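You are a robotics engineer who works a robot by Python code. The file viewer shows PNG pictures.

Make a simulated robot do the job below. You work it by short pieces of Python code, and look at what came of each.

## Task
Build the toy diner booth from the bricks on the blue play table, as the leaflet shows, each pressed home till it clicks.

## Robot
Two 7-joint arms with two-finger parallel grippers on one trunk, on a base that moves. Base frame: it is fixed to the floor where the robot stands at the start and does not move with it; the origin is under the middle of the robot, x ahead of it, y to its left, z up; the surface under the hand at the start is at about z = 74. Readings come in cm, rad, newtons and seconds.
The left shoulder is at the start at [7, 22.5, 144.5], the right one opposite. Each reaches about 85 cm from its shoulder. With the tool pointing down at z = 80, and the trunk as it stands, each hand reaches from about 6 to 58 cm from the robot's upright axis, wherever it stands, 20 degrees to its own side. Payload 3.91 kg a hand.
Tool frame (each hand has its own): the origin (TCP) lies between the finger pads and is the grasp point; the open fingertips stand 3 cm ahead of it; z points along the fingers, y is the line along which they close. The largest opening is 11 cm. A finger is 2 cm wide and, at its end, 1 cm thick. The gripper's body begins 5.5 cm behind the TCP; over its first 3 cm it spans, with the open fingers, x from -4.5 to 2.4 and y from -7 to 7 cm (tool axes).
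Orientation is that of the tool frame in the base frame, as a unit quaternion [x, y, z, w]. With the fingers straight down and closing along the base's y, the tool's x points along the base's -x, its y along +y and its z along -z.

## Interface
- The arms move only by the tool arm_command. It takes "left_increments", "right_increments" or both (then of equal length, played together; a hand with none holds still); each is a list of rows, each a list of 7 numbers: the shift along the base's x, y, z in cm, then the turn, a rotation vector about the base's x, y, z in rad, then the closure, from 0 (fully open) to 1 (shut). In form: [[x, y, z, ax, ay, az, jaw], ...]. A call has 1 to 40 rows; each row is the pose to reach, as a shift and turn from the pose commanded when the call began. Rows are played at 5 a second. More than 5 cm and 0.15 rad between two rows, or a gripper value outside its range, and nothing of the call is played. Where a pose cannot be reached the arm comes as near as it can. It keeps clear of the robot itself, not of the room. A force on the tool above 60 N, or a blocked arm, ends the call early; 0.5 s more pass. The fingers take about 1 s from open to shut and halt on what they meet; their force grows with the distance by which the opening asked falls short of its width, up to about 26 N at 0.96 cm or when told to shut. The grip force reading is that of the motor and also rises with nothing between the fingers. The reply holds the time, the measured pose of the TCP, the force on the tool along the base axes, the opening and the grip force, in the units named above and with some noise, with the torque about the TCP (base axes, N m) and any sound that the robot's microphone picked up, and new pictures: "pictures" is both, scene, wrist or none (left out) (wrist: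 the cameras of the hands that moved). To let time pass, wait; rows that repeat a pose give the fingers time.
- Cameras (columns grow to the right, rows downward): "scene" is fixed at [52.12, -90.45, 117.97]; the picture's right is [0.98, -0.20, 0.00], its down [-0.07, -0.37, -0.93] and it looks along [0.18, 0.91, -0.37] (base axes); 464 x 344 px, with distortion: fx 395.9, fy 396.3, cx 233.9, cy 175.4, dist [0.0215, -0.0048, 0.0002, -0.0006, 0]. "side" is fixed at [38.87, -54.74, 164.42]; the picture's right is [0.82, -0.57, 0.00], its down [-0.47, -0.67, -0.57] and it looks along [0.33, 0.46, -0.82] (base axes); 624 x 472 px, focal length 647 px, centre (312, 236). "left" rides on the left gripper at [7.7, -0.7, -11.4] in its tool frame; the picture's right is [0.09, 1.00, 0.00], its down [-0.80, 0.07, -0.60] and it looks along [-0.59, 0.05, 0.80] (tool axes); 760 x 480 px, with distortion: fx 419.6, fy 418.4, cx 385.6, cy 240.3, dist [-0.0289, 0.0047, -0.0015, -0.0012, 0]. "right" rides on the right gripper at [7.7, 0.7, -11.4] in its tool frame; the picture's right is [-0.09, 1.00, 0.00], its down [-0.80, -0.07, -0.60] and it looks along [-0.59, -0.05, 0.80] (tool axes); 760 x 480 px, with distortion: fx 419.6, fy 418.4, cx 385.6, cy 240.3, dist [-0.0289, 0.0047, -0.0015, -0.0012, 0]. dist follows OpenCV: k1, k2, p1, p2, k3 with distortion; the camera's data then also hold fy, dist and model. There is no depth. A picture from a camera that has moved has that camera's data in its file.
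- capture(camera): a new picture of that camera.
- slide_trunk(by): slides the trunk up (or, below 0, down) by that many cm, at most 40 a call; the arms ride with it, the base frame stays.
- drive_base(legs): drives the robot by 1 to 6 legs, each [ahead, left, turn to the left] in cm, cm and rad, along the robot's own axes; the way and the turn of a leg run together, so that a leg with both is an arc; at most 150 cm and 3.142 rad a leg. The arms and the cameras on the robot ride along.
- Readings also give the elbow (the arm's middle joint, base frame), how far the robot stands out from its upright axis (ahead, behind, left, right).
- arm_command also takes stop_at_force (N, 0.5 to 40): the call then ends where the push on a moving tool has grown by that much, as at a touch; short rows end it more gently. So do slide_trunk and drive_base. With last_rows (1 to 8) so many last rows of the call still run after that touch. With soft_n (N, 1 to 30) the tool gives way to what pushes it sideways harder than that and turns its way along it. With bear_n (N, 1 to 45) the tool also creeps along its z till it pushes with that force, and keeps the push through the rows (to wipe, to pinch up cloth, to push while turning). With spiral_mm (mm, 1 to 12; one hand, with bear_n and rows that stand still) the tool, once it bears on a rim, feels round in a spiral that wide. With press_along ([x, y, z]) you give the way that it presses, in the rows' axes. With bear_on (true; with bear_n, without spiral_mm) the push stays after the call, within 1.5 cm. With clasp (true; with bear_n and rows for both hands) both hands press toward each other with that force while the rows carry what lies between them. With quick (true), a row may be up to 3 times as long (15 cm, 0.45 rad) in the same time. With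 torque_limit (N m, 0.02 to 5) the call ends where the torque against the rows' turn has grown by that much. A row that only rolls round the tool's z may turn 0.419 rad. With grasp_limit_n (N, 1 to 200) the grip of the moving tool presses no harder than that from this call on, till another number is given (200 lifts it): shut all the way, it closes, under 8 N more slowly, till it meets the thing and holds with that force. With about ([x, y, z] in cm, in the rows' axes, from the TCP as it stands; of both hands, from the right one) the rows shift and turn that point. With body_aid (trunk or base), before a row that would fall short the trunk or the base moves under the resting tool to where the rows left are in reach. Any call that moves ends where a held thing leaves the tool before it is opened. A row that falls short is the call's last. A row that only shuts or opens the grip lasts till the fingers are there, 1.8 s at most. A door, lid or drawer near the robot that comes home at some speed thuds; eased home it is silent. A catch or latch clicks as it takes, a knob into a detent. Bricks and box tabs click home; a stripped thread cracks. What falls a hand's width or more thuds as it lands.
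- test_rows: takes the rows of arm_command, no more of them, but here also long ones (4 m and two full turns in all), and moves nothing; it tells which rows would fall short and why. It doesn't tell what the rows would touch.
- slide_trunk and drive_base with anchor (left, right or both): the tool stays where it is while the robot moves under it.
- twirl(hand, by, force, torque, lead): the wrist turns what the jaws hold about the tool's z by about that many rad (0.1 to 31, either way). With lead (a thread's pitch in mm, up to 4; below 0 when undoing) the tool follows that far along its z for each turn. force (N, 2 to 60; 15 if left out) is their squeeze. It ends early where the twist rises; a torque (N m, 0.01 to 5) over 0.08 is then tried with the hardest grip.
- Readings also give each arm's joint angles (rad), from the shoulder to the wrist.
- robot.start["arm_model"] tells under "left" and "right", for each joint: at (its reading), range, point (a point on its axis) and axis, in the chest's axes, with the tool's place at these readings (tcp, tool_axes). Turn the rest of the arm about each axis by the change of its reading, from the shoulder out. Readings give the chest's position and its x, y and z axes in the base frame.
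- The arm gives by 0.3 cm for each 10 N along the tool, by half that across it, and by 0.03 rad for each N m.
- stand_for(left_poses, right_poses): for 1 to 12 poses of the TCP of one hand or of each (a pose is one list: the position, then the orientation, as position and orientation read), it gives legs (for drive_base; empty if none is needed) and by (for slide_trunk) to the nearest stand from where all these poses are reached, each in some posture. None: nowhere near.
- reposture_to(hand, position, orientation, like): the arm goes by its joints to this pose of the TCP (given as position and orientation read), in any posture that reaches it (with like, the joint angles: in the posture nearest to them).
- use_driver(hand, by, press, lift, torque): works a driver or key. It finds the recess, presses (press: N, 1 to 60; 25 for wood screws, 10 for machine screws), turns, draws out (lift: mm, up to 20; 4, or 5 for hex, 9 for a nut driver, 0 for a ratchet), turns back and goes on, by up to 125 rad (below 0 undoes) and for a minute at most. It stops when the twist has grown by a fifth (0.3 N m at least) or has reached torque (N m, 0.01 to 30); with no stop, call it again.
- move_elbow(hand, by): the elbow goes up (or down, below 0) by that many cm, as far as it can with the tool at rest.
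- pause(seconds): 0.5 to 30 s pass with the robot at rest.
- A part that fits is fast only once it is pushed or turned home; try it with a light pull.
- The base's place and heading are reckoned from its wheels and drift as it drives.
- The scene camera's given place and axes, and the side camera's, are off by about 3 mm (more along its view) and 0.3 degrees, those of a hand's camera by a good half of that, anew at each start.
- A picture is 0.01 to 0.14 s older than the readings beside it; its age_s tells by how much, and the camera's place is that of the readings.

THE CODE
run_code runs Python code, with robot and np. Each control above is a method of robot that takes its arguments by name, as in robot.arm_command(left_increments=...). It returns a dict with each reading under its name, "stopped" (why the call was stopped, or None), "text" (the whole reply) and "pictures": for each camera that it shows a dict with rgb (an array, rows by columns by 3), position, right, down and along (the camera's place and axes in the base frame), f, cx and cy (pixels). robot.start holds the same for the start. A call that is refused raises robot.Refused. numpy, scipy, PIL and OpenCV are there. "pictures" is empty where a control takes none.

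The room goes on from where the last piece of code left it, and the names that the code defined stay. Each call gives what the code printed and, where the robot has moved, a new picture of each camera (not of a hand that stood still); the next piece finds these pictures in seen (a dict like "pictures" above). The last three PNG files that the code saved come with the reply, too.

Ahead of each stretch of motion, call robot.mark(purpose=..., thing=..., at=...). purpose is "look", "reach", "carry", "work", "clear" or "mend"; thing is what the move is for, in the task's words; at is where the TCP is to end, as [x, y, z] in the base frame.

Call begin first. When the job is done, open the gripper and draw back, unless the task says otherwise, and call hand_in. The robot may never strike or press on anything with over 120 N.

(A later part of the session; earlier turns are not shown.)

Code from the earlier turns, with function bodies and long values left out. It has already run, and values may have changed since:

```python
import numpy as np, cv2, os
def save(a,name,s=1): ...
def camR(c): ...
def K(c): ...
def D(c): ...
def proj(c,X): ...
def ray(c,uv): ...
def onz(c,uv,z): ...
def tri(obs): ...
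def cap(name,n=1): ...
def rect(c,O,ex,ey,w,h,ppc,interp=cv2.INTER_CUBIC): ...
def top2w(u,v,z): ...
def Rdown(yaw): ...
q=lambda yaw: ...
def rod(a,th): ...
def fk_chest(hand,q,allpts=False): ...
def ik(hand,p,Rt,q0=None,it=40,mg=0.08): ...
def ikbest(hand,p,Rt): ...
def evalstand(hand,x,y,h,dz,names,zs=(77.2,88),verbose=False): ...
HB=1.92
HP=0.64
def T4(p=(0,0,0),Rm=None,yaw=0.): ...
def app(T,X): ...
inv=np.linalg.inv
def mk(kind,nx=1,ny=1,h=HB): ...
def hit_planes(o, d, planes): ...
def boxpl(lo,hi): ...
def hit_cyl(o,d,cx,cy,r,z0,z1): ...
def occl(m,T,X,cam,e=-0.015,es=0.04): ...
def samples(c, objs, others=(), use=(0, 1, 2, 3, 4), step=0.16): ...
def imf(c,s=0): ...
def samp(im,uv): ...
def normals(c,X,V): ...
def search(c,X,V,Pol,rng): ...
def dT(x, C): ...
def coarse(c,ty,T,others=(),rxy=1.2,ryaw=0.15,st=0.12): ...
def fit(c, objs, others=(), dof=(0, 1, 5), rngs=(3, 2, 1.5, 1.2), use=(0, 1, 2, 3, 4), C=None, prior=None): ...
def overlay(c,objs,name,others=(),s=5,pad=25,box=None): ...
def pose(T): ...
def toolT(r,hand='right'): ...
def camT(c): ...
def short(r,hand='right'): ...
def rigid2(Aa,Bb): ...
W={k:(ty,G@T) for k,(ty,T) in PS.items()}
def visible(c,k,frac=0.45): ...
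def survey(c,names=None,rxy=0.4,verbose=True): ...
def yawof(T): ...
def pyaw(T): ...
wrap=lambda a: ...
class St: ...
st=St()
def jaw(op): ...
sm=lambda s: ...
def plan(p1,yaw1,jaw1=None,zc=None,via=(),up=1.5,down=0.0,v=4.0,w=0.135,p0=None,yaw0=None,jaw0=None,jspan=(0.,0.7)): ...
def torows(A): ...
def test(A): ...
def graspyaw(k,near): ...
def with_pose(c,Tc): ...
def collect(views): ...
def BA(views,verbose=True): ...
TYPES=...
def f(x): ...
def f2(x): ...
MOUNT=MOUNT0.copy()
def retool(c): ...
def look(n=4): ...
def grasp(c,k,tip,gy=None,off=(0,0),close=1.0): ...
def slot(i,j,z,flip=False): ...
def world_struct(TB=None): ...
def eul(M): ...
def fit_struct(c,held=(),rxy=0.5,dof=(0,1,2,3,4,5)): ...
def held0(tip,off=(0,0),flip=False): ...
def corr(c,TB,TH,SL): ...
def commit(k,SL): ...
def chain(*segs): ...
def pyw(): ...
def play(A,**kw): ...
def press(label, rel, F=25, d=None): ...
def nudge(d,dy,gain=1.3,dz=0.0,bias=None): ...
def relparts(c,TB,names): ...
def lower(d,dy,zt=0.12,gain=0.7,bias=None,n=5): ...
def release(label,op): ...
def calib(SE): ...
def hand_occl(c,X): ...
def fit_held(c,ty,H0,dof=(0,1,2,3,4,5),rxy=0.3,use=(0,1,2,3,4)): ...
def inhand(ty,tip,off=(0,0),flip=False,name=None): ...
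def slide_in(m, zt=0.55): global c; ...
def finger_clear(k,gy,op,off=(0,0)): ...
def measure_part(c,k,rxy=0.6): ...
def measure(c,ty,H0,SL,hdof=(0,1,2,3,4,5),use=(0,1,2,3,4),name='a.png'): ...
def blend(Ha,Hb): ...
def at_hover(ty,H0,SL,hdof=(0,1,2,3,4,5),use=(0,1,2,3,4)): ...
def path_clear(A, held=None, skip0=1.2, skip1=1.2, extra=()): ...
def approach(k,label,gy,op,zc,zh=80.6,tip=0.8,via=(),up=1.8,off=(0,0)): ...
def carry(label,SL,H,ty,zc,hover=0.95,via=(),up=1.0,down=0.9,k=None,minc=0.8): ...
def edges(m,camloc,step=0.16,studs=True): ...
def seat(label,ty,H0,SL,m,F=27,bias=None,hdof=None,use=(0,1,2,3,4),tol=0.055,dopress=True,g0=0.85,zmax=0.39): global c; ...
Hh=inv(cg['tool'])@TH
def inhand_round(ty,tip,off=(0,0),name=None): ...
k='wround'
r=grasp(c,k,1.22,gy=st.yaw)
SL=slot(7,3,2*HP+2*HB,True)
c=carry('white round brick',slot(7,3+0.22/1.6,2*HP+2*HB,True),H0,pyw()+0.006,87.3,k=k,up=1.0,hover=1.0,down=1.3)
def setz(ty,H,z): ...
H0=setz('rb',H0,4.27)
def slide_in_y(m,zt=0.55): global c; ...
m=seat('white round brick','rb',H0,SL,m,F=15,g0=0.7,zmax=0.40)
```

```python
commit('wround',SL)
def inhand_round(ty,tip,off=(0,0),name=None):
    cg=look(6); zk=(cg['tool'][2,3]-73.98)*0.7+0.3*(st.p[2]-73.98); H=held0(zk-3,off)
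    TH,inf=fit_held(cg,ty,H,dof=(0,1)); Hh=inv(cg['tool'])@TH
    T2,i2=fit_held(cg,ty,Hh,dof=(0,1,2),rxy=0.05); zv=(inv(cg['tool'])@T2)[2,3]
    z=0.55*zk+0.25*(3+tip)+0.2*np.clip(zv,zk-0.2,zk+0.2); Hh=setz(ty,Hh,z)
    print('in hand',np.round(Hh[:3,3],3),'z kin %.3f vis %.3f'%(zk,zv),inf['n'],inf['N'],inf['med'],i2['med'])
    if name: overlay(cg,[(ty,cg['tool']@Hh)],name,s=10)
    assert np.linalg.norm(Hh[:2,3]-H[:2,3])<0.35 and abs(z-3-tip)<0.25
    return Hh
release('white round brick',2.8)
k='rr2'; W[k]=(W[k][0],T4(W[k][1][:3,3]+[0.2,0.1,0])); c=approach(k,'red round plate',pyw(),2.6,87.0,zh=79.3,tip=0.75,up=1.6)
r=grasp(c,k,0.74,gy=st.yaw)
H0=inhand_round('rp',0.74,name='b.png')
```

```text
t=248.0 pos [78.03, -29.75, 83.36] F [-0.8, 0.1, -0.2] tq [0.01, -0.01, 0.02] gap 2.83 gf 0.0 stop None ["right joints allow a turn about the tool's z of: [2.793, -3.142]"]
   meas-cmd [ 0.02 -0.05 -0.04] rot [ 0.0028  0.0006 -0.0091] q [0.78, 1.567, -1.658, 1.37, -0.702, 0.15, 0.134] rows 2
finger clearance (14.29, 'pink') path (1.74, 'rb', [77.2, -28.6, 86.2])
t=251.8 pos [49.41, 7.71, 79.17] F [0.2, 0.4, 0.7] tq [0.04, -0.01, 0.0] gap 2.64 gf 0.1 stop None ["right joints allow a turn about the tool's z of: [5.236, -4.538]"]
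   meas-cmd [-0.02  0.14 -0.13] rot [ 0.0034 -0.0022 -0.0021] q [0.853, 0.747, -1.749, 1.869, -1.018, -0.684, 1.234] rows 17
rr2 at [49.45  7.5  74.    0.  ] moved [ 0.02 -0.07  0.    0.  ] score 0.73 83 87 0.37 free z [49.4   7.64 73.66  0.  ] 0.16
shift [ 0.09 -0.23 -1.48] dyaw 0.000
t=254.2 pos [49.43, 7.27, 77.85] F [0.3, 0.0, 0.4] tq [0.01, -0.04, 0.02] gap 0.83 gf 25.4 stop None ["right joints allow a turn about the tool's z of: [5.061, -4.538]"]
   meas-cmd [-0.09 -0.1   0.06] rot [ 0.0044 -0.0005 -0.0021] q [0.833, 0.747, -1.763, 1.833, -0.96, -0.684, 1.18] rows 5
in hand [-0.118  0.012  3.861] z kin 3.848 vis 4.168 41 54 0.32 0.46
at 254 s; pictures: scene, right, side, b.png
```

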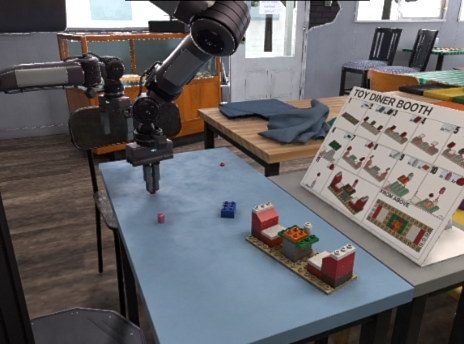

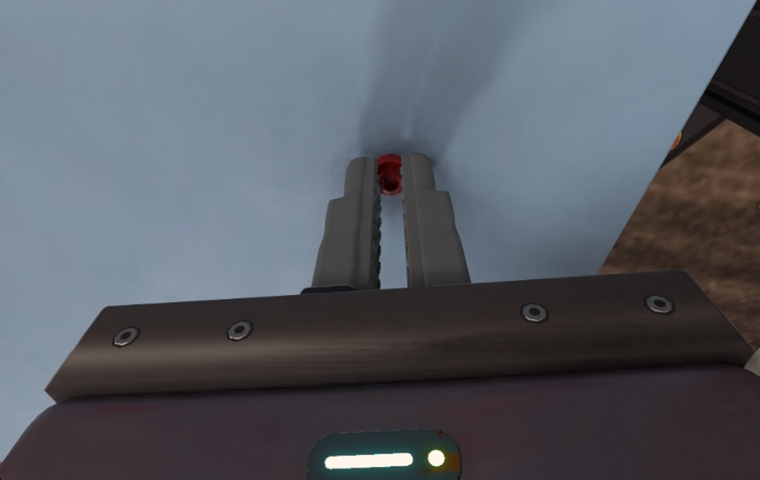

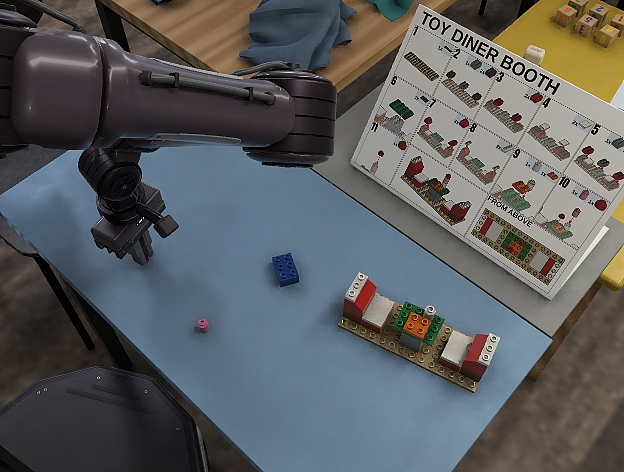

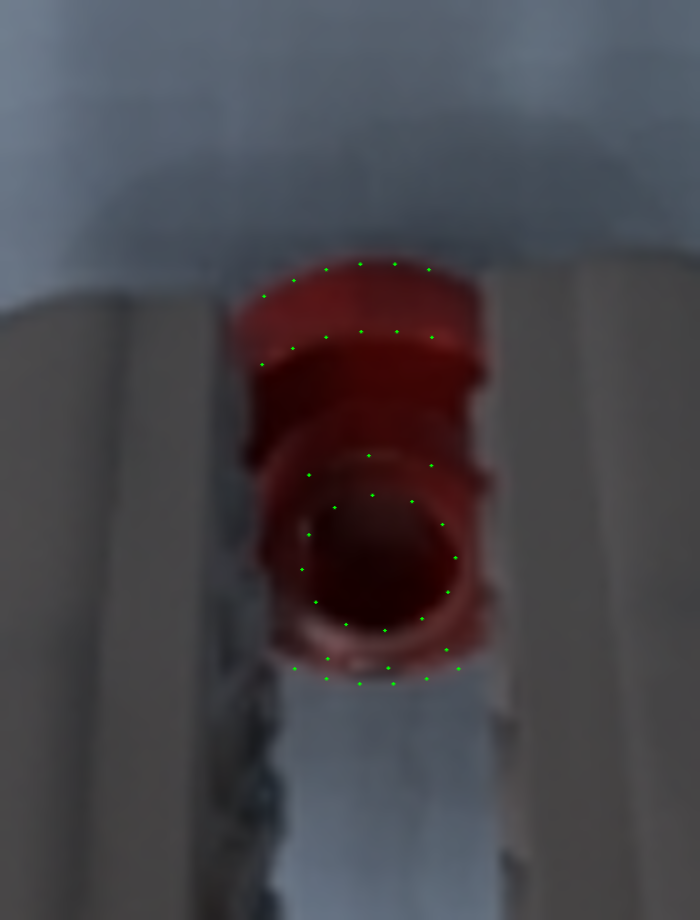

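```python
assert 0.7<r['right_finger_gap']<1.0
H0=setz('rp',H0,3.82)
SL=slot(6,1,3*HP+2*HB,True); c=carry('red round plate',SL,H0,pyw()+0.006,87.0,k=k,up=1.0,hover=0.95,down=1.0)
c=look(8); H0,m=at_hover('rp',H0,SL,hdof=(0,1))
overlay(c,[('rp',c['tool']@H0)],'b.png',s=12);
```

```text
path (1.72, 'p13', [69.8, -22.7, 87.0])
t=258.7 pos [74.49, -29.54, 84.57] F [0.9, 0.1, -0.4] tq [0.03, -0.02, -0.02] gap 0.83 gf 26.4 stop None ["right joints allow a turn about the tool's z of: [2.793, -3.142]"]
   meas-cmd [0.01 0.05 0.04] rot [ 0.0044 -0.0005 -0.0081] q [0.803, 1.684, -1.703, 1.557, -0.672, 0.091, 0.173] rows 18
held [-0.085  0.009  3.82 ] [-0.  0.  0.] 41 52 0.33 | base [ 76.18 -29.6   74.09 -65.22] [-0.0016 -0.0038  0.    ] 797 844 0.16
rel [ 0.001 -0.007  0.909] [ 0.0013 -0.0056 -0.0014]
grip pose change 0.012
at 259 s; pictures: scene, right, side, a.png, b.png
```

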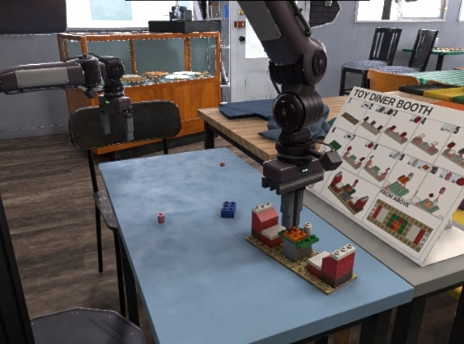

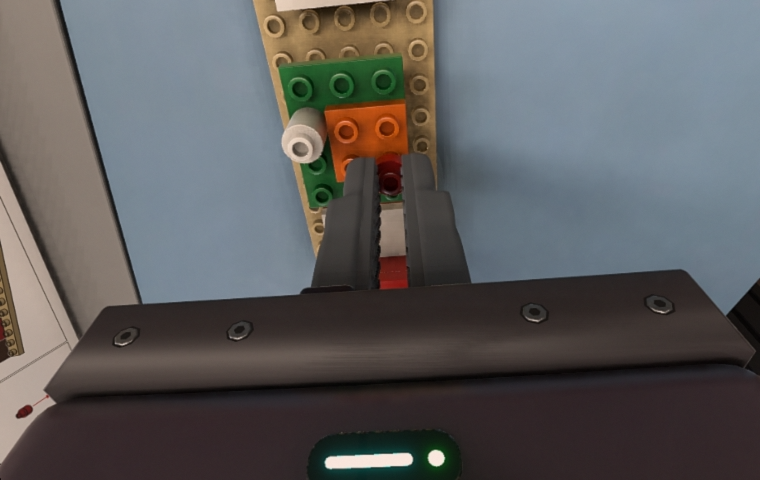

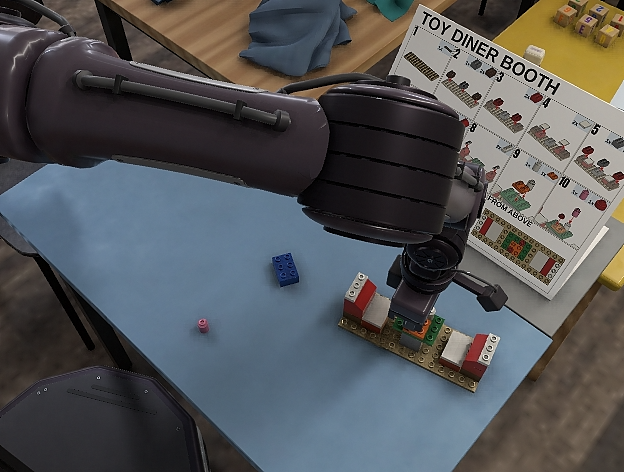

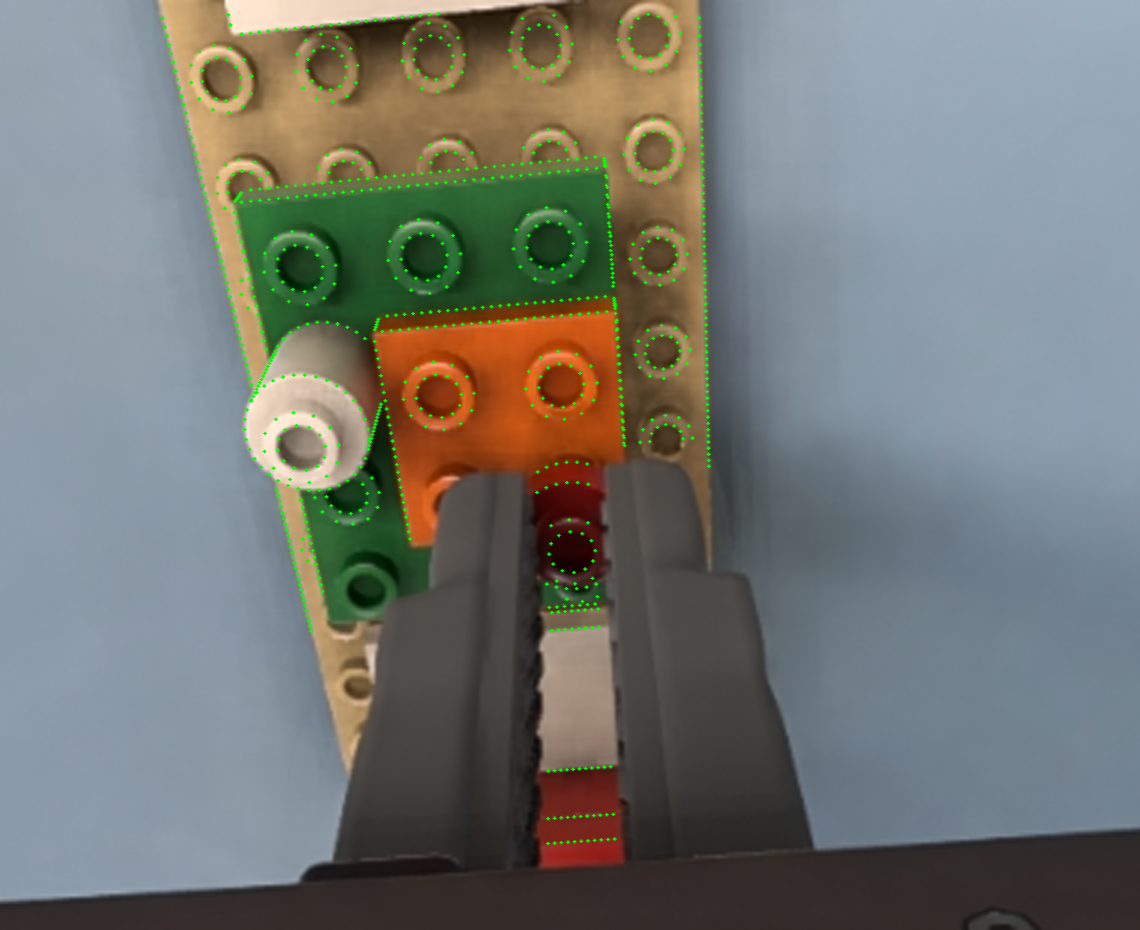

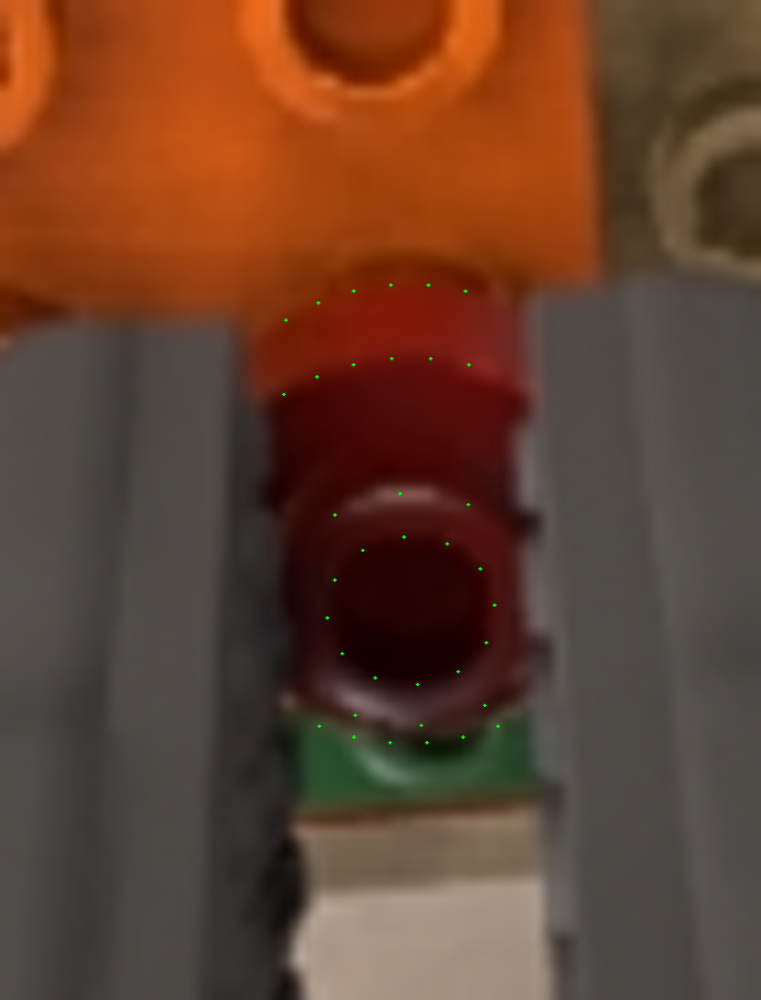

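```python
m=seat('red round plate','rp',H0,SL,m,F=14,zmax=0.39)
save(c['rgb'][110:230,320:460],'b.png',7)
```

```text
t=259.7 pos [74.43, -29.52, 83.91] F [-0.4, -0.7, 3.8] tq [0.02, 0.03, -0.03] gap 0.83 gf 25.7 stop None ["right joints allow a turn about the tool's z of: [2.793, -3.142]"]
   meas-cmd [-0.05  0.06  0.12] rot [ 0.0028  0.0006 -0.0081] q [0.796, 1.665, -1.71, 1.538, -0.656, 0.094, 0.176] rows 4
slip [-0.005  0.003] 0.43 | base [ 76.19 -29.54  73.99 -65.22] [-0.0012 -0.003   0.    ] 784 0.17 | rel [ 0.003 -0.005  0.363] [ 0.0018 -0.0054 -0.0023]
t=260.7 pos [74.38, -29.54, 83.56] F [-1.3, -0.4, 10.3] tq [0.02, 0.06, 0.03] gap 0.83 gf 25.6 stop None ["right joints allow a turn about the tool's z of: [2.793, -3.142]", 'heard: click']
   meas-cmd [-0.1   0.04  0.43] rot [ 0.0044 -0.0005 -0.0081] q [0.789, 1.653, -1.716, 1.524, -0.646, 0.098, 0.176] rows 4
HEARD click
slip [-0.017  0.004] 0.47 | base [ 76.21 -29.55  73.96 -65.24] [-0.0008 -0.0033  0.    ] 790 0.19 | rel [ 0.003  0.001 -0.007] [ 0.0011 -0.0055 -0.0023]
at 261 s; pictures: scene, right, side, b.png
```

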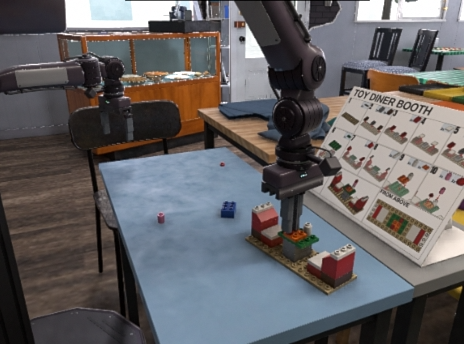

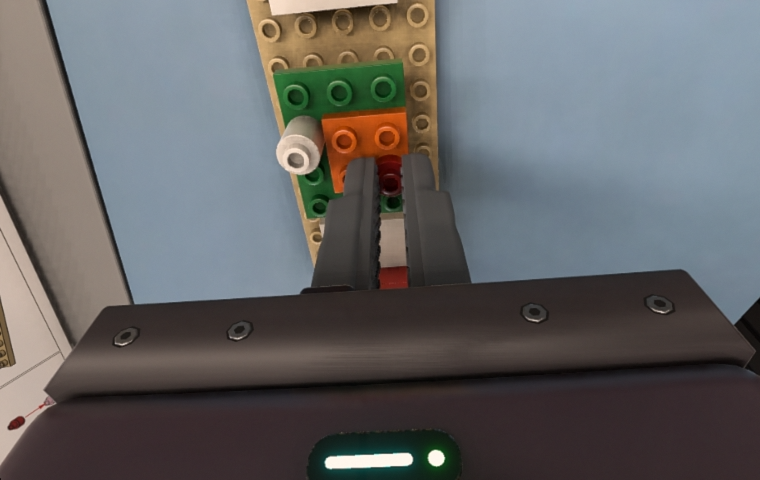

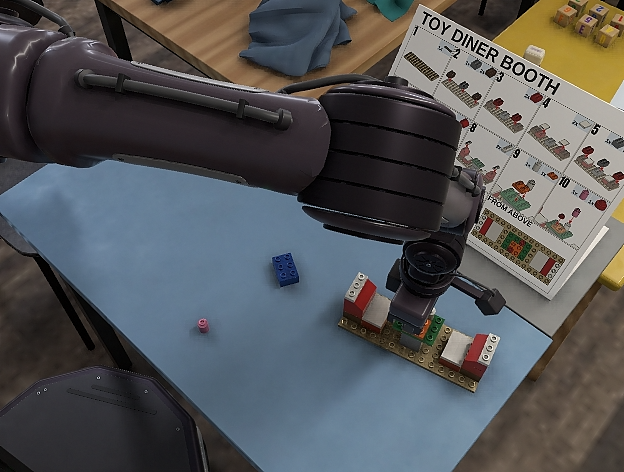

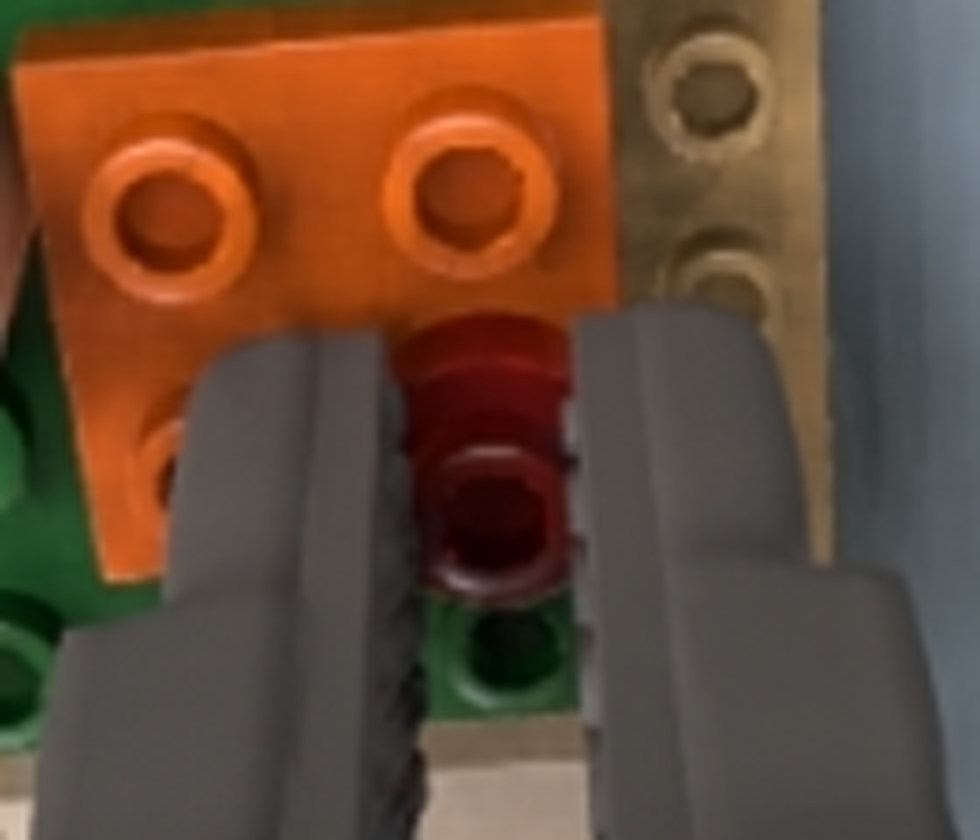

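```python
commit('rr2',SL)
release('red round plate',2.0)
k='pink'; W[k]=(W[k][0],T4(W[k][1][:3,3]+[0.22,0.1,0])); c=approach(k,'pink round brick',pyw(),3.2,86.8,zh=80.4,tip=0.6,up=1.6)
r=grasp(c,k,0.6,gy=st.yaw); assert 1.2<r['right_finger_gap']<1.7
H0=inhand_round('rb',0.6,name='b.png')
SL=slot(7,3,2*HP+3*HB,True); c=carry('pink round brick',SL,H0,pyw()+0.006,87.0,k=k,up=1.0,hover=0.95,down=0.9)
H0,m=at_hover('rb',H0,SL,hdof=(0,1))
m=seat('pink round brick','rb',H0,SL,m,F=15,zmax=0.40)
```

```text
t=261.6 pos [74.54, -29.52, 83.53] F [-0.7, -0.5, -0.3] tq [-0.03, 0.03, 0.02] gap 2.04 gf 0.0 stop None ["right joints allow a turn about the tool's z of: [2.793, -3.142]"]
   meas-cmd [ 0.06  0.06 -0.05] rot [ 0.0028  0.0006 -0.0081] q [0.789, 1.656, -1.712, 1.531, -0.649, 0.094, 0.178] rows 2
finger clearance (10.48, 'blue') path (2.36, 'rb', [73.2, -28.5, 86.2])
t=265.0 pos [50.9, -9.4, 80.42] F [0.7, -0.7, 0.2] tq [0.0, -0.02, -0.01] gap 3.23 gf 0.0 stop None ["right joints allow a turn about the tool's z of: [2.269, -3.84]"]
   meas-cmd [-0.05 -0.13  0.02] rot [ 0.0055  0.0012 -0.0018] q [0.766, 1.332, -1.929, 2.133, -0.536, -0.67, 0.712] rows 12
pink at [50.9  -9.37 74.    0.  ] moved [-0.05 -0.1   0.    0.  ] score 0.60 100 103 0.19 free z [50.92 -9.41 74.1   0.  ] 0.19
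shift [ 0.   -0.01 -2.81] dyaw 0.000
t=266.8 pos [51.05, -9.36, 77.52] F [0.1, -0.2, -0.3] tq [-0.02, -0.02, 0.01] gap 1.44 gf 25.6 stop None ["right joints allow a turn about the tool's z of: [2.443, -3.84]"]
   meas-cmd [ 0.11 -0.05 -0.08] rot [ 0.0049  0.004  -0.0029] q [0.724, 1.262, -1.939, 2.035, -0.468, -0.651, 0.681] rows 5
in hand [ 0.013 -0.007  3.552] z kin 3.563 vis 3.461 92 103 0.31 0.22
path (1.76, 'rb', [76.8, -28.7, 86.8])
t=270.0 pos [78.02, -29.61, 85.59] F [-0.4, 0.5, 0.6] tq [-0.01, -0.02, 0.01] gap 1.44 gf 26.1 stop None ["right joints allow a turn about the tool's z of: [2.793, -3.142]"]
   meas-cmd [ 0.03 -0.01  0.05] rot [ 0.0044 -0.0005 -0.0105] q [0.899, 1.627, -1.714, 1.431, -0.759, 0.138, 0.126] rows 15
held [0.017 0.004 3.552] [ 0. -0.  0.] 90 103 0.43 | base [ 76.25 -29.54  73.92 -65.24] [-0.0029 -0.0019  0.    ] 885 938 0.18
rel [-0.032  0.041  0.992] [-0.0017 -0.0064 -0.0043]
grip pose change 0.012
t=271.0 pos [78.01, -29.45, 84.86] F [0.1, -1.0, 4.3] tq [-0.03, -0.06, 0.0] gap 1.44 gf 25.7 stop None ["right joints allow a turn about the tool's z of: [2.793, -3.142]"]
   meas-cmd [0.   0.13 0.14] rot [ 0.0034 -0.0021 -0.0105] q [0.888, 1.611, -1.723, 1.417, -0.738, 0.138, 0.133] rows 4
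slip [-0.01   0.017] 0.4 | base [ 76.3  -29.47  74.   -65.22] [-0.0023 -0.002   0.    ] 864 0.17 | rel [ 0.026 -0.004  0.287] [-0.0029 -0.0056 -0.005 ]
t=271.9 pos [78.01, -29.64, 84.57] F [-2.5, 0.0, 17.3] tq [-0.01, 0.19, -0.03] gap 1.44 gf 26.4 stop None ["right joints allow a turn about the tool's z of: [2.793, -3.142]", 'heard: click']
   meas-cmd [ 0.   -0.06  0.45] rot [ 0.0044 -0.0005 -0.0105] q [0.881, 1.597, -1.726, 1.4, -0.73, 0.147, 0.131] rows 4
HEARD click
slip [-0.006  0.015] 0.38 | base [ 76.28 -29.58  74.04 -65.21] [-0.0024  0.0008 -0.    ] 844 0.18 | rel [ 0.025  0.003 -0.03 ] [-0.0054 -0.0058 -0.005 ]
at 272 s; pictures: scene, right, side, b.png, a.png
```

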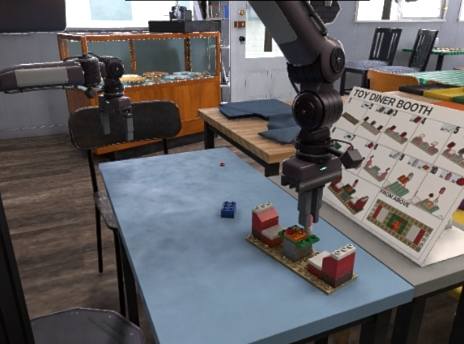

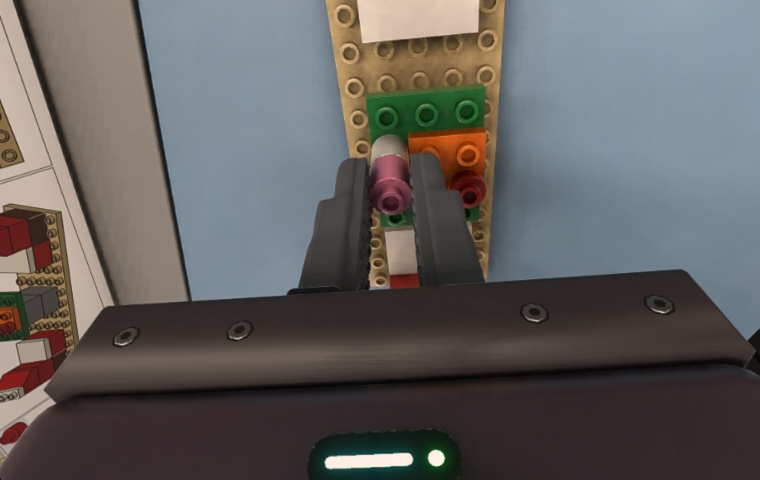

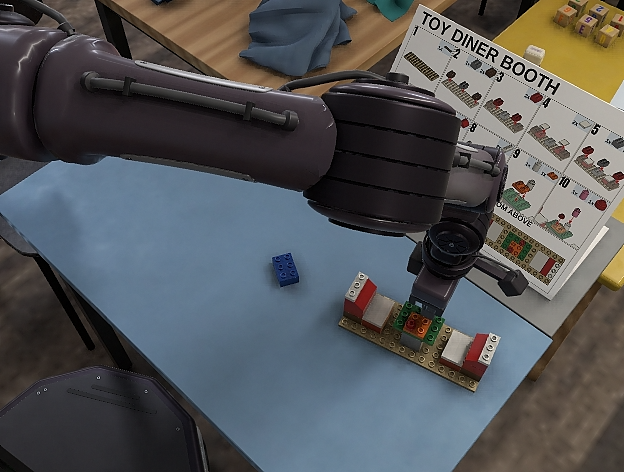

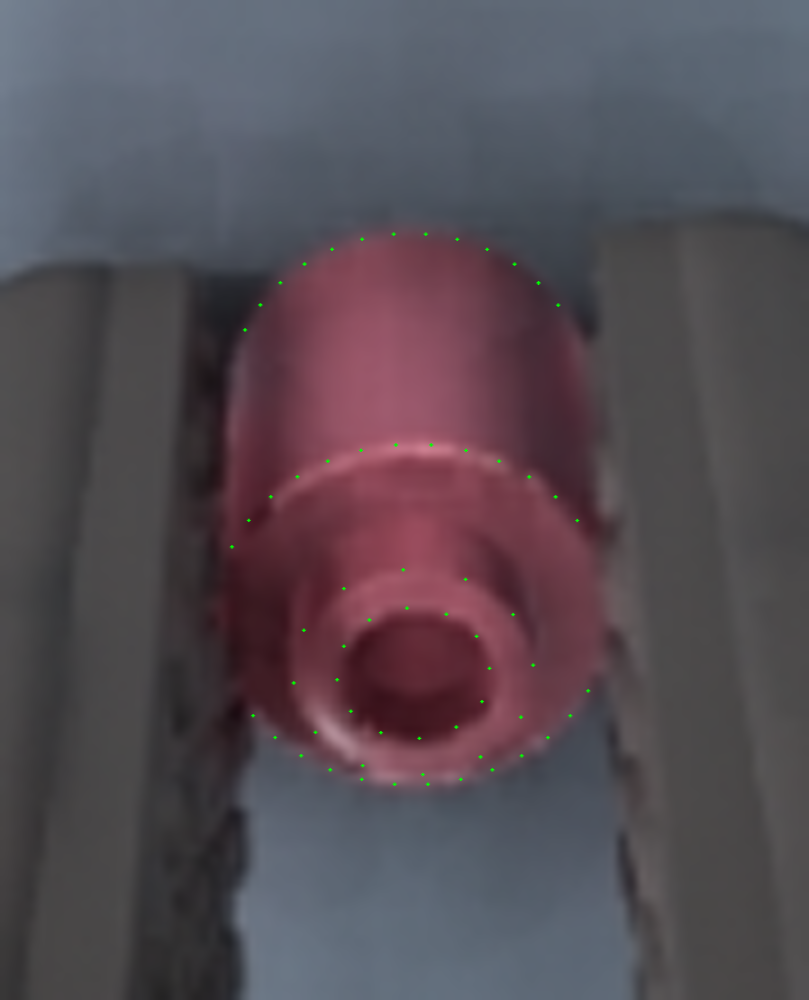

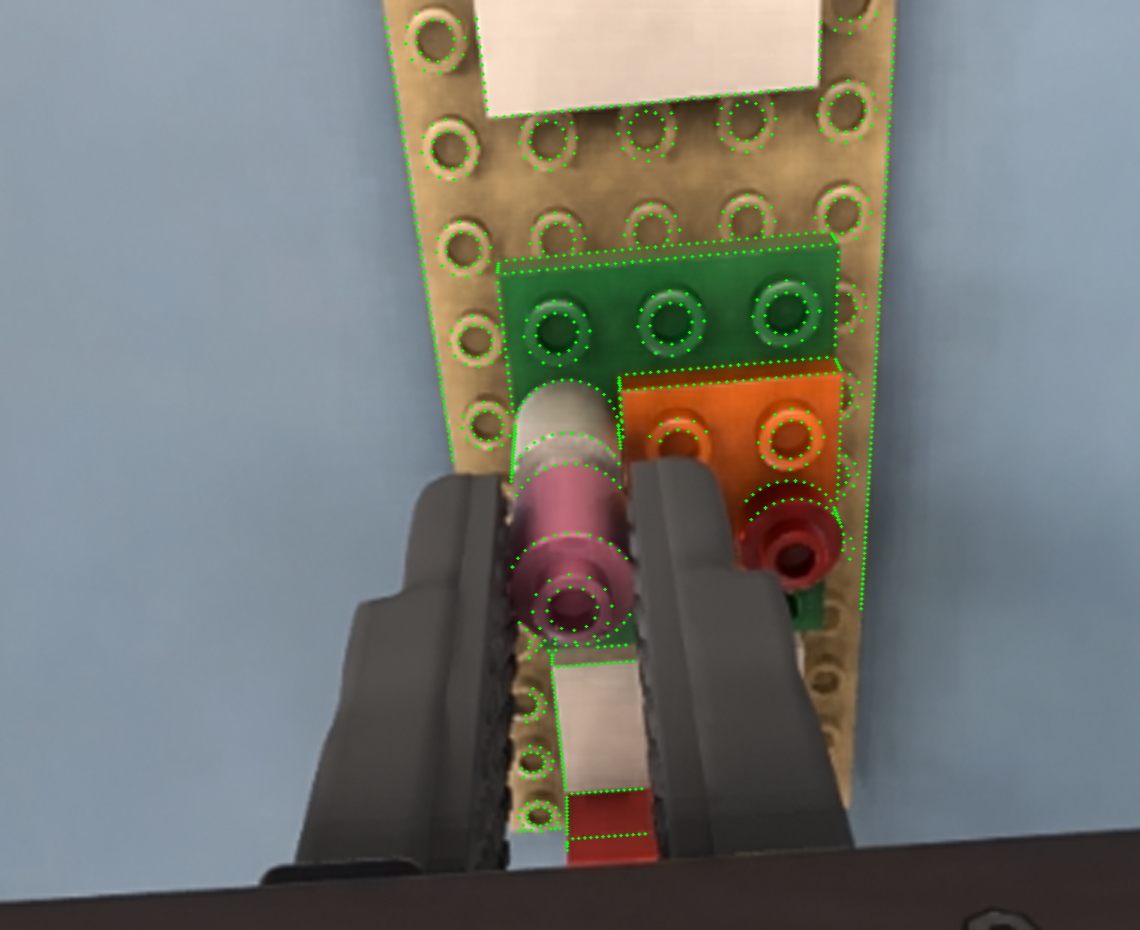

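```python
commit('pink',SL)
def release(label,op,up):
    robot.mark(purpose='clear',thing=label,at=[float(v) for v in st.p+[0,0,up]])
    p=st.p+[0,0,up]
    return play([np.r_[p,st.yaw,st.jaw],np.r_[p,st.yaw,jaw(op)]],check=False)
release('pink round brick',3.2,0.40)
k='rr1'; W[k]=(W[k][0],T4(W[k][1][:3,3]+[0.3,0.0,0])); T=W[k][1]
A=plan([T[0,3],T[1,3],79.2],pyw(),jaw(3.2),zc=88.5,up=2.4,down=0.2); A=np.r_[A,[np.r_[A[-1,:2],z,A[-1,3:]] for z in (78.5,77.7,77.0,76.5)]]; print(test(A))
c=look(); TB,inf=fit_struct(c); print(pose(TB),inf['med']); overlay(c,world_struct(TB),'a.png',s=4,box=(280,20,540,290));
```

```text
t=273.0 pos [77.92, -29.68, 84.4] F [0.7, 0.3, 0.2] tq [0.01, -0.03, -0.01] gap 3.26 gf 0.1 stop None ["right joints allow a turn about the tool's z of: [2.793, -3.142]"]
   meas-cmd [-0.09 -0.1  -0.12] rot [ 0.0055  0.0012 -0.0033] q [0.88, 1.6, -1.724, 1.405, -0.731, 0.145, 0.127] rows 2
every row is in reach
[ 76.27 -29.65  74.05 -65.16] 0.18
at 273 s; pictures: scene, right, side, a.png
```

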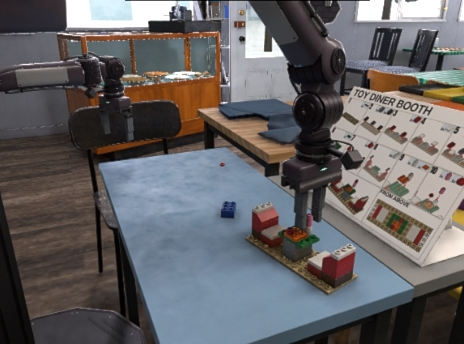

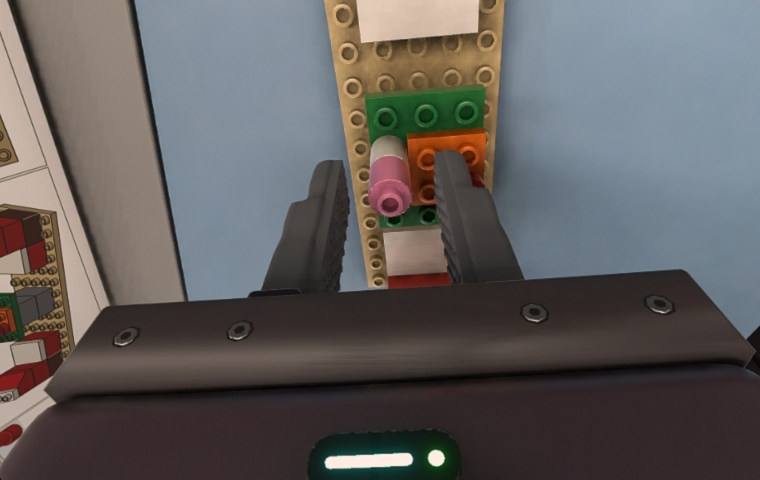

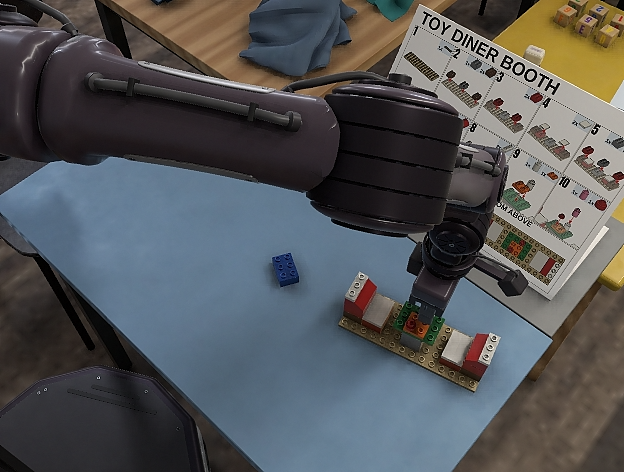

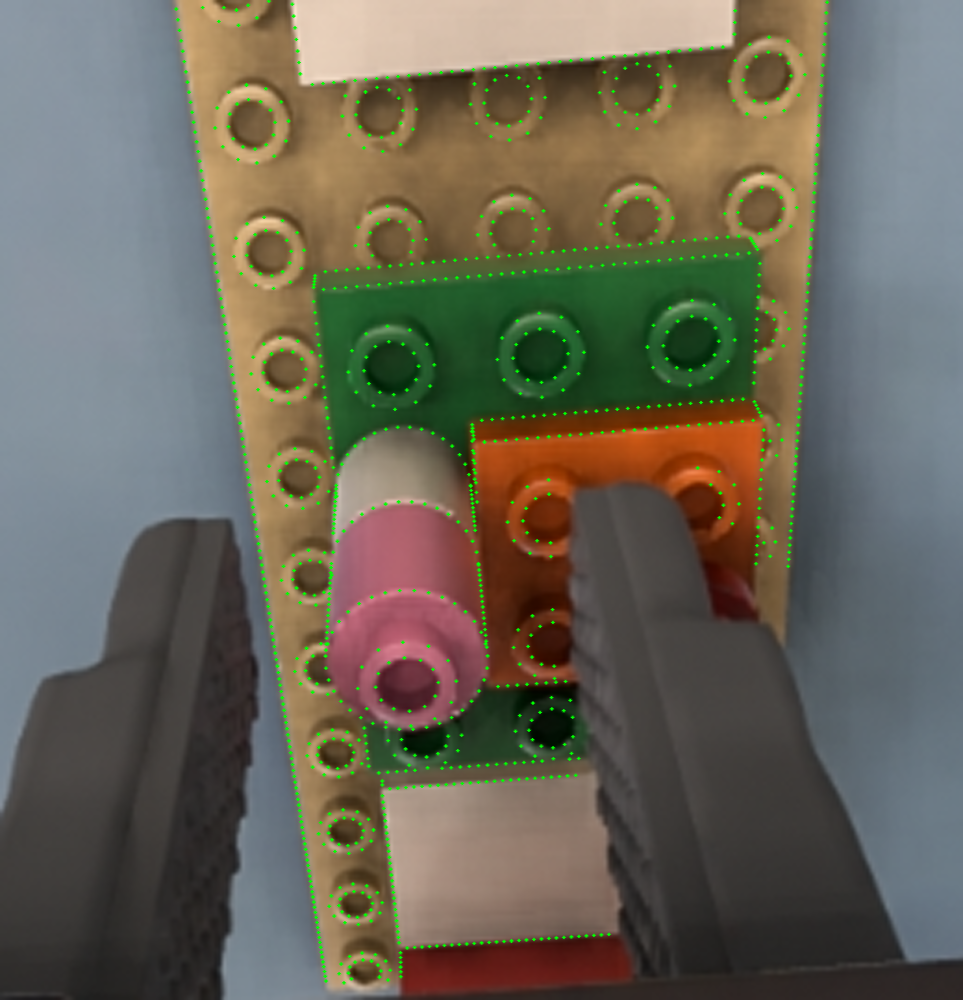

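```python
def inhand_round(ty,tip,off=(0,0),name=None):
    cg=look(6); zk=(cg['tool'][2,3]-73.98)*0.7+0.3*(st.p[2]-73.98); H=held0(zk-3,off)
    TH,inf=fit_held(cg,ty,H,dof=(0,1)); Hh=inv(cg['tool'])@TH
    z=0.7*zk+0.3*(3+tip); Hh=setz(ty,Hh,z)
    print('in hand',np.round(Hh[:3,3],3),'z kin %.3f'%zk,inf['n'],inf['N'],inf['med'])
    if name: overlay(cg,[(ty,cg['tool']@Hh)],name,s=10)
    assert np.linalg.norm(Hh[:2,3]-H[:2,3])<0.35 and abs(z-3-tip)<0.25
    return Hh
c=approach(k,'red round plate',pyw(),3.2,88.5,zh=79.2,tip=0.18,up=2.4)
r=grasp(c,k,0.17,gy=st.yaw); assert 1.2<r['right_finger_gap']<1.7
H0=inhand_round('rp',0.17,name='b.png')
SL=slot(7,3,2*HP+4*HB,True); c=carry('red round plate',SL,H0,pyw()+0.006,88.8,k=k,up=1.0,hover=1.0,down=0.9)
c=look(8); H0,m=at_hover('rp',H0,SL,hdof=(0,1))
```

```text
finger clearance (27.93, 'blue') path (1.46, 'rb', [77.8, -28.0, 87.8])
t=277.9 pos [71.63, 24.27, 79.26] F [-0.4, -0.3, 0.0] tq [-0.01, 0.0, 0.0] gap 3.26 gf 0.0 stop None ["right joints allow a turn about the tool's z of: [4.712, -4.363]"]
   meas-cmd [0.09 0.06 0.06] rot [ 0.0022  0.0034 -0.0068] q [1.082, 0.258, -1.613, 0.731, -1.1, -0.185, 0.707] rows 19
rr1 at [71.47 24.21 74.    0.  ] moved [-0.07  0.    0.    0.  ] score 0.70 83 87 0.26 free z [71.45 24.27 73.85  0.  ] 0.18
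shift [-0.14 -0.06 -2.02] dyaw 0.000
t=279.9 pos [71.51, 24.3, 77.14] F [0.1, -0.2, -0.1] tq [-0.01, 0.0, 0.01] gap 1.47 gf 25.6 stop None ["right joints allow a turn about the tool's z of: [4.712, -4.363]"]
   meas-cmd [ 0.09  0.14 -0.05] rot [ 0.0015  0.0061 -0.0068] q [1.052, 0.204, -1.628, 0.625, -1.059, -0.159, 0.663] rows 5
in hand [ 0.051 -0.005  3.192] z kin 3.202 82 87 0.34
path (1.86, 'rb', [77.9, -28.4, 88.4])
t=285.0 pos [78.0, -29.61, 87.17] F [-0.6, -0.9, -0.4] tq [0.02, 0.0, 0.01] gap 1.47 gf 25.9 stop None ["right joints allow a turn about the tool's z of: [2.793, -3.142]"]
   meas-cmd [-0.05 -0.02  0.02] rot [ 0.0017 -0.0011 -0.0083] q [0.881, 1.669, -1.649, 1.471, -0.81, 0.129, 0.117] rows 21
held [ 3.800e-02 -1.000e-03  3.192e+00] [-0.  0. -0.] 82 87 0.33 | base [ 76.36 -29.53  74.02 -65.21] [-0.0033 -0.0056  0.    ] 982 1024 0.17
rel [-0.072  0.065  0.958] [ 0.0024 -0.0065 -0.002 ]
grip pose change 0.014
at 285 s; pictures: scene, right, side, b.png, a.png
```

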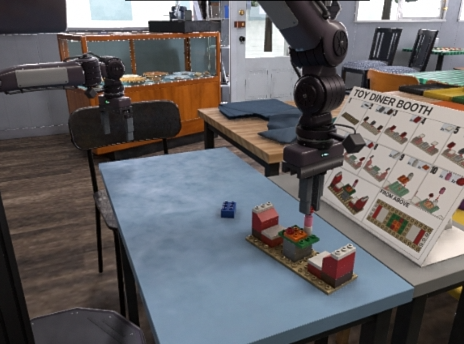

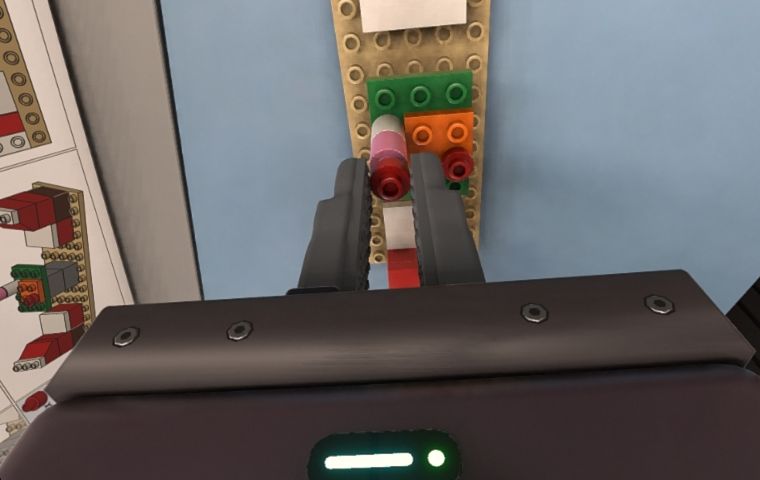

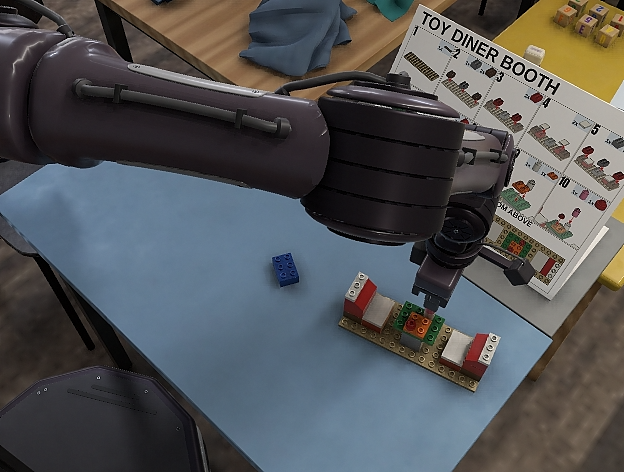

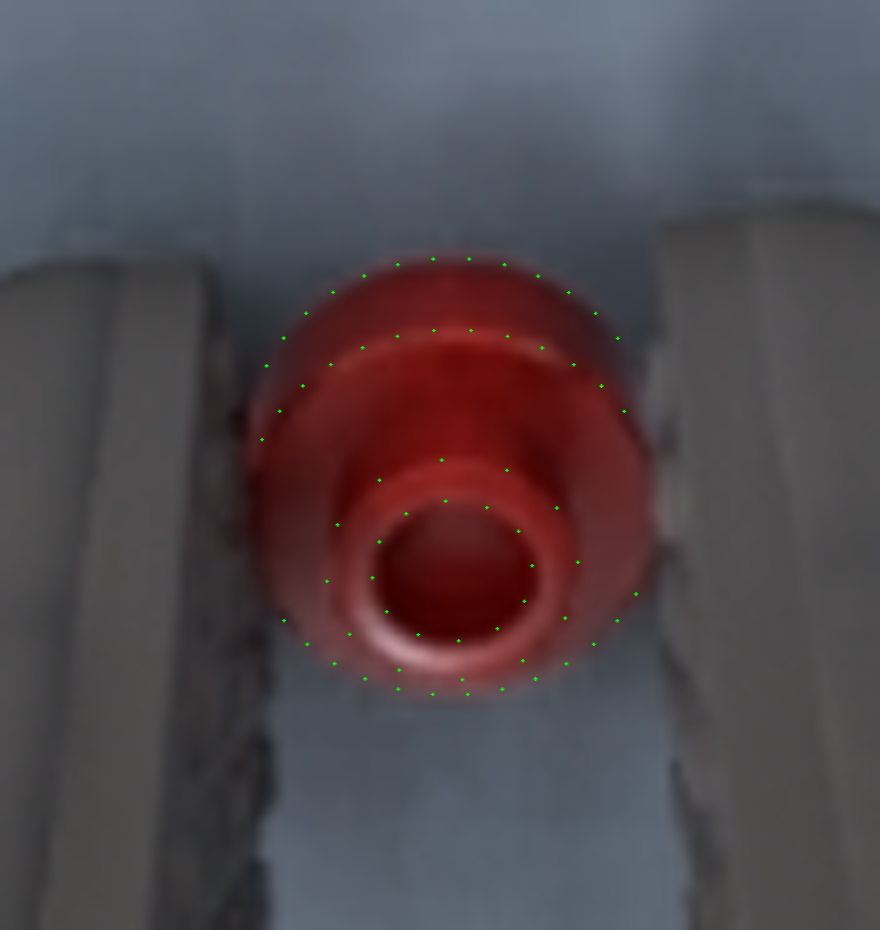

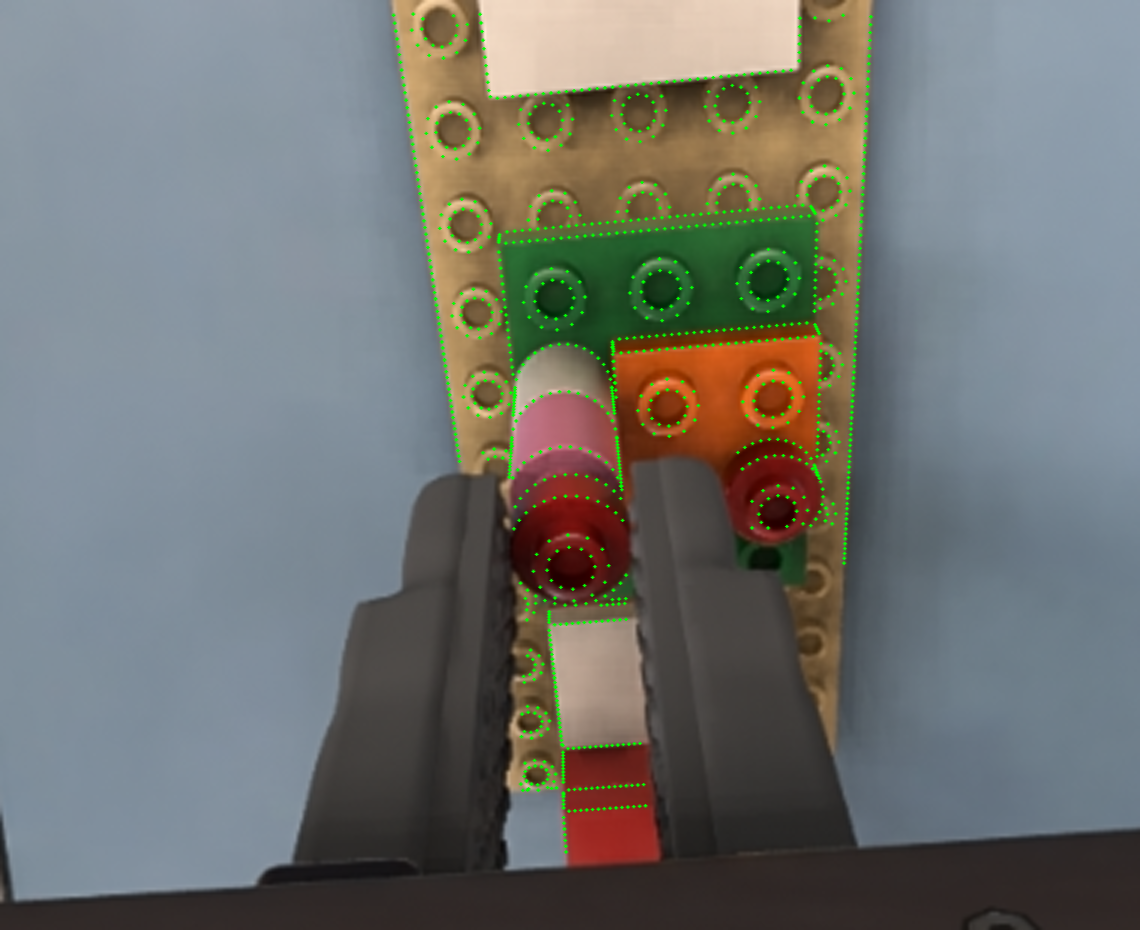

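```python
m=seat('red round plate','rp',H0,SL,m,F=12,zmax=0.40)
save(c['rgb'][70:230,330:490],'b.png',6)
```

```text
t=286.1 pos [78.03, -29.55, 86.84] F [0.2, 0.2, 0.5] tq [-0.01, -0.02, 0.05] gap 1.47 gf 26.0 stop None ["right joints allow a turn about the tool's z of: [2.793, -3.142]"]
   meas-cmd [-0.03 -0.04  0.  ] rot [ 0.0017 -0.0011 -0.0066] q [0.878, 1.662, -1.651, 1.468, -0.803, 0.129, 0.119] rows 3
slip [-0.005  0.001] 0.41 | base [ 76.37 -29.58  74.07 -65.19] [-0.0029 -0.0041  0.    ] 968 0.17 | rel [0.041 0.023 0.682] [ 0.0016 -0.0062 -0.0016]
t=287.1 pos [77.95, -29.46, 86.42] F [1.3, 0.4, 2.2] tq [-0.02, -0.04, 0.03] gap 1.47 gf 25.9 stop None ["right joints allow a turn about the tool's z of: [2.793, -3.142]"]
   meas-cmd [-0.12  0.08  0.1 ] rot [ 0.0017 -0.0011 -0.0083] q [0.871, 1.649, -1.656, 1.456, -0.791, 0.133, 0.12] rows 4
slip [0.001 0.002] 0.4 | base [ 76.29 -29.53  73.93 -65.21] [-0.0032 -0.0042  0.    ] 948 0.18 | rel [ 0.002 -0.007  0.345] [ 0.0013 -0.0065 -0.0017]
t=288.0 pos [78.01, -29.6, 86.13] F [-1.3, 0.2, 11.1] tq [-0.01, 0.09, 0.02] gap 1.47 gf 26.0 stop None ["right joints allow a turn about the tool's z of: [2.793, -3.142]", 'heard: click']
   meas-cmd [-0.03 -0.08  0.42] rot [ 0.0017 -0.0011 -0.0083] q [0.866, 1.637, -1.66, 1.44, -0.782, 0.138, 0.12] rows 4
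HEARD click
slip [-0.006 -0.   ] 0.33 | base [ 76.31 -29.55  74.04 -65.2 ] [-0.0018 -0.0031  0.    ] 933 0.17 | rel [ 0.019  0.005 -0.046] [ 0.0011 -0.0047 -0.0027]
at 288 s; pictures: scene, right, side, b.png
```

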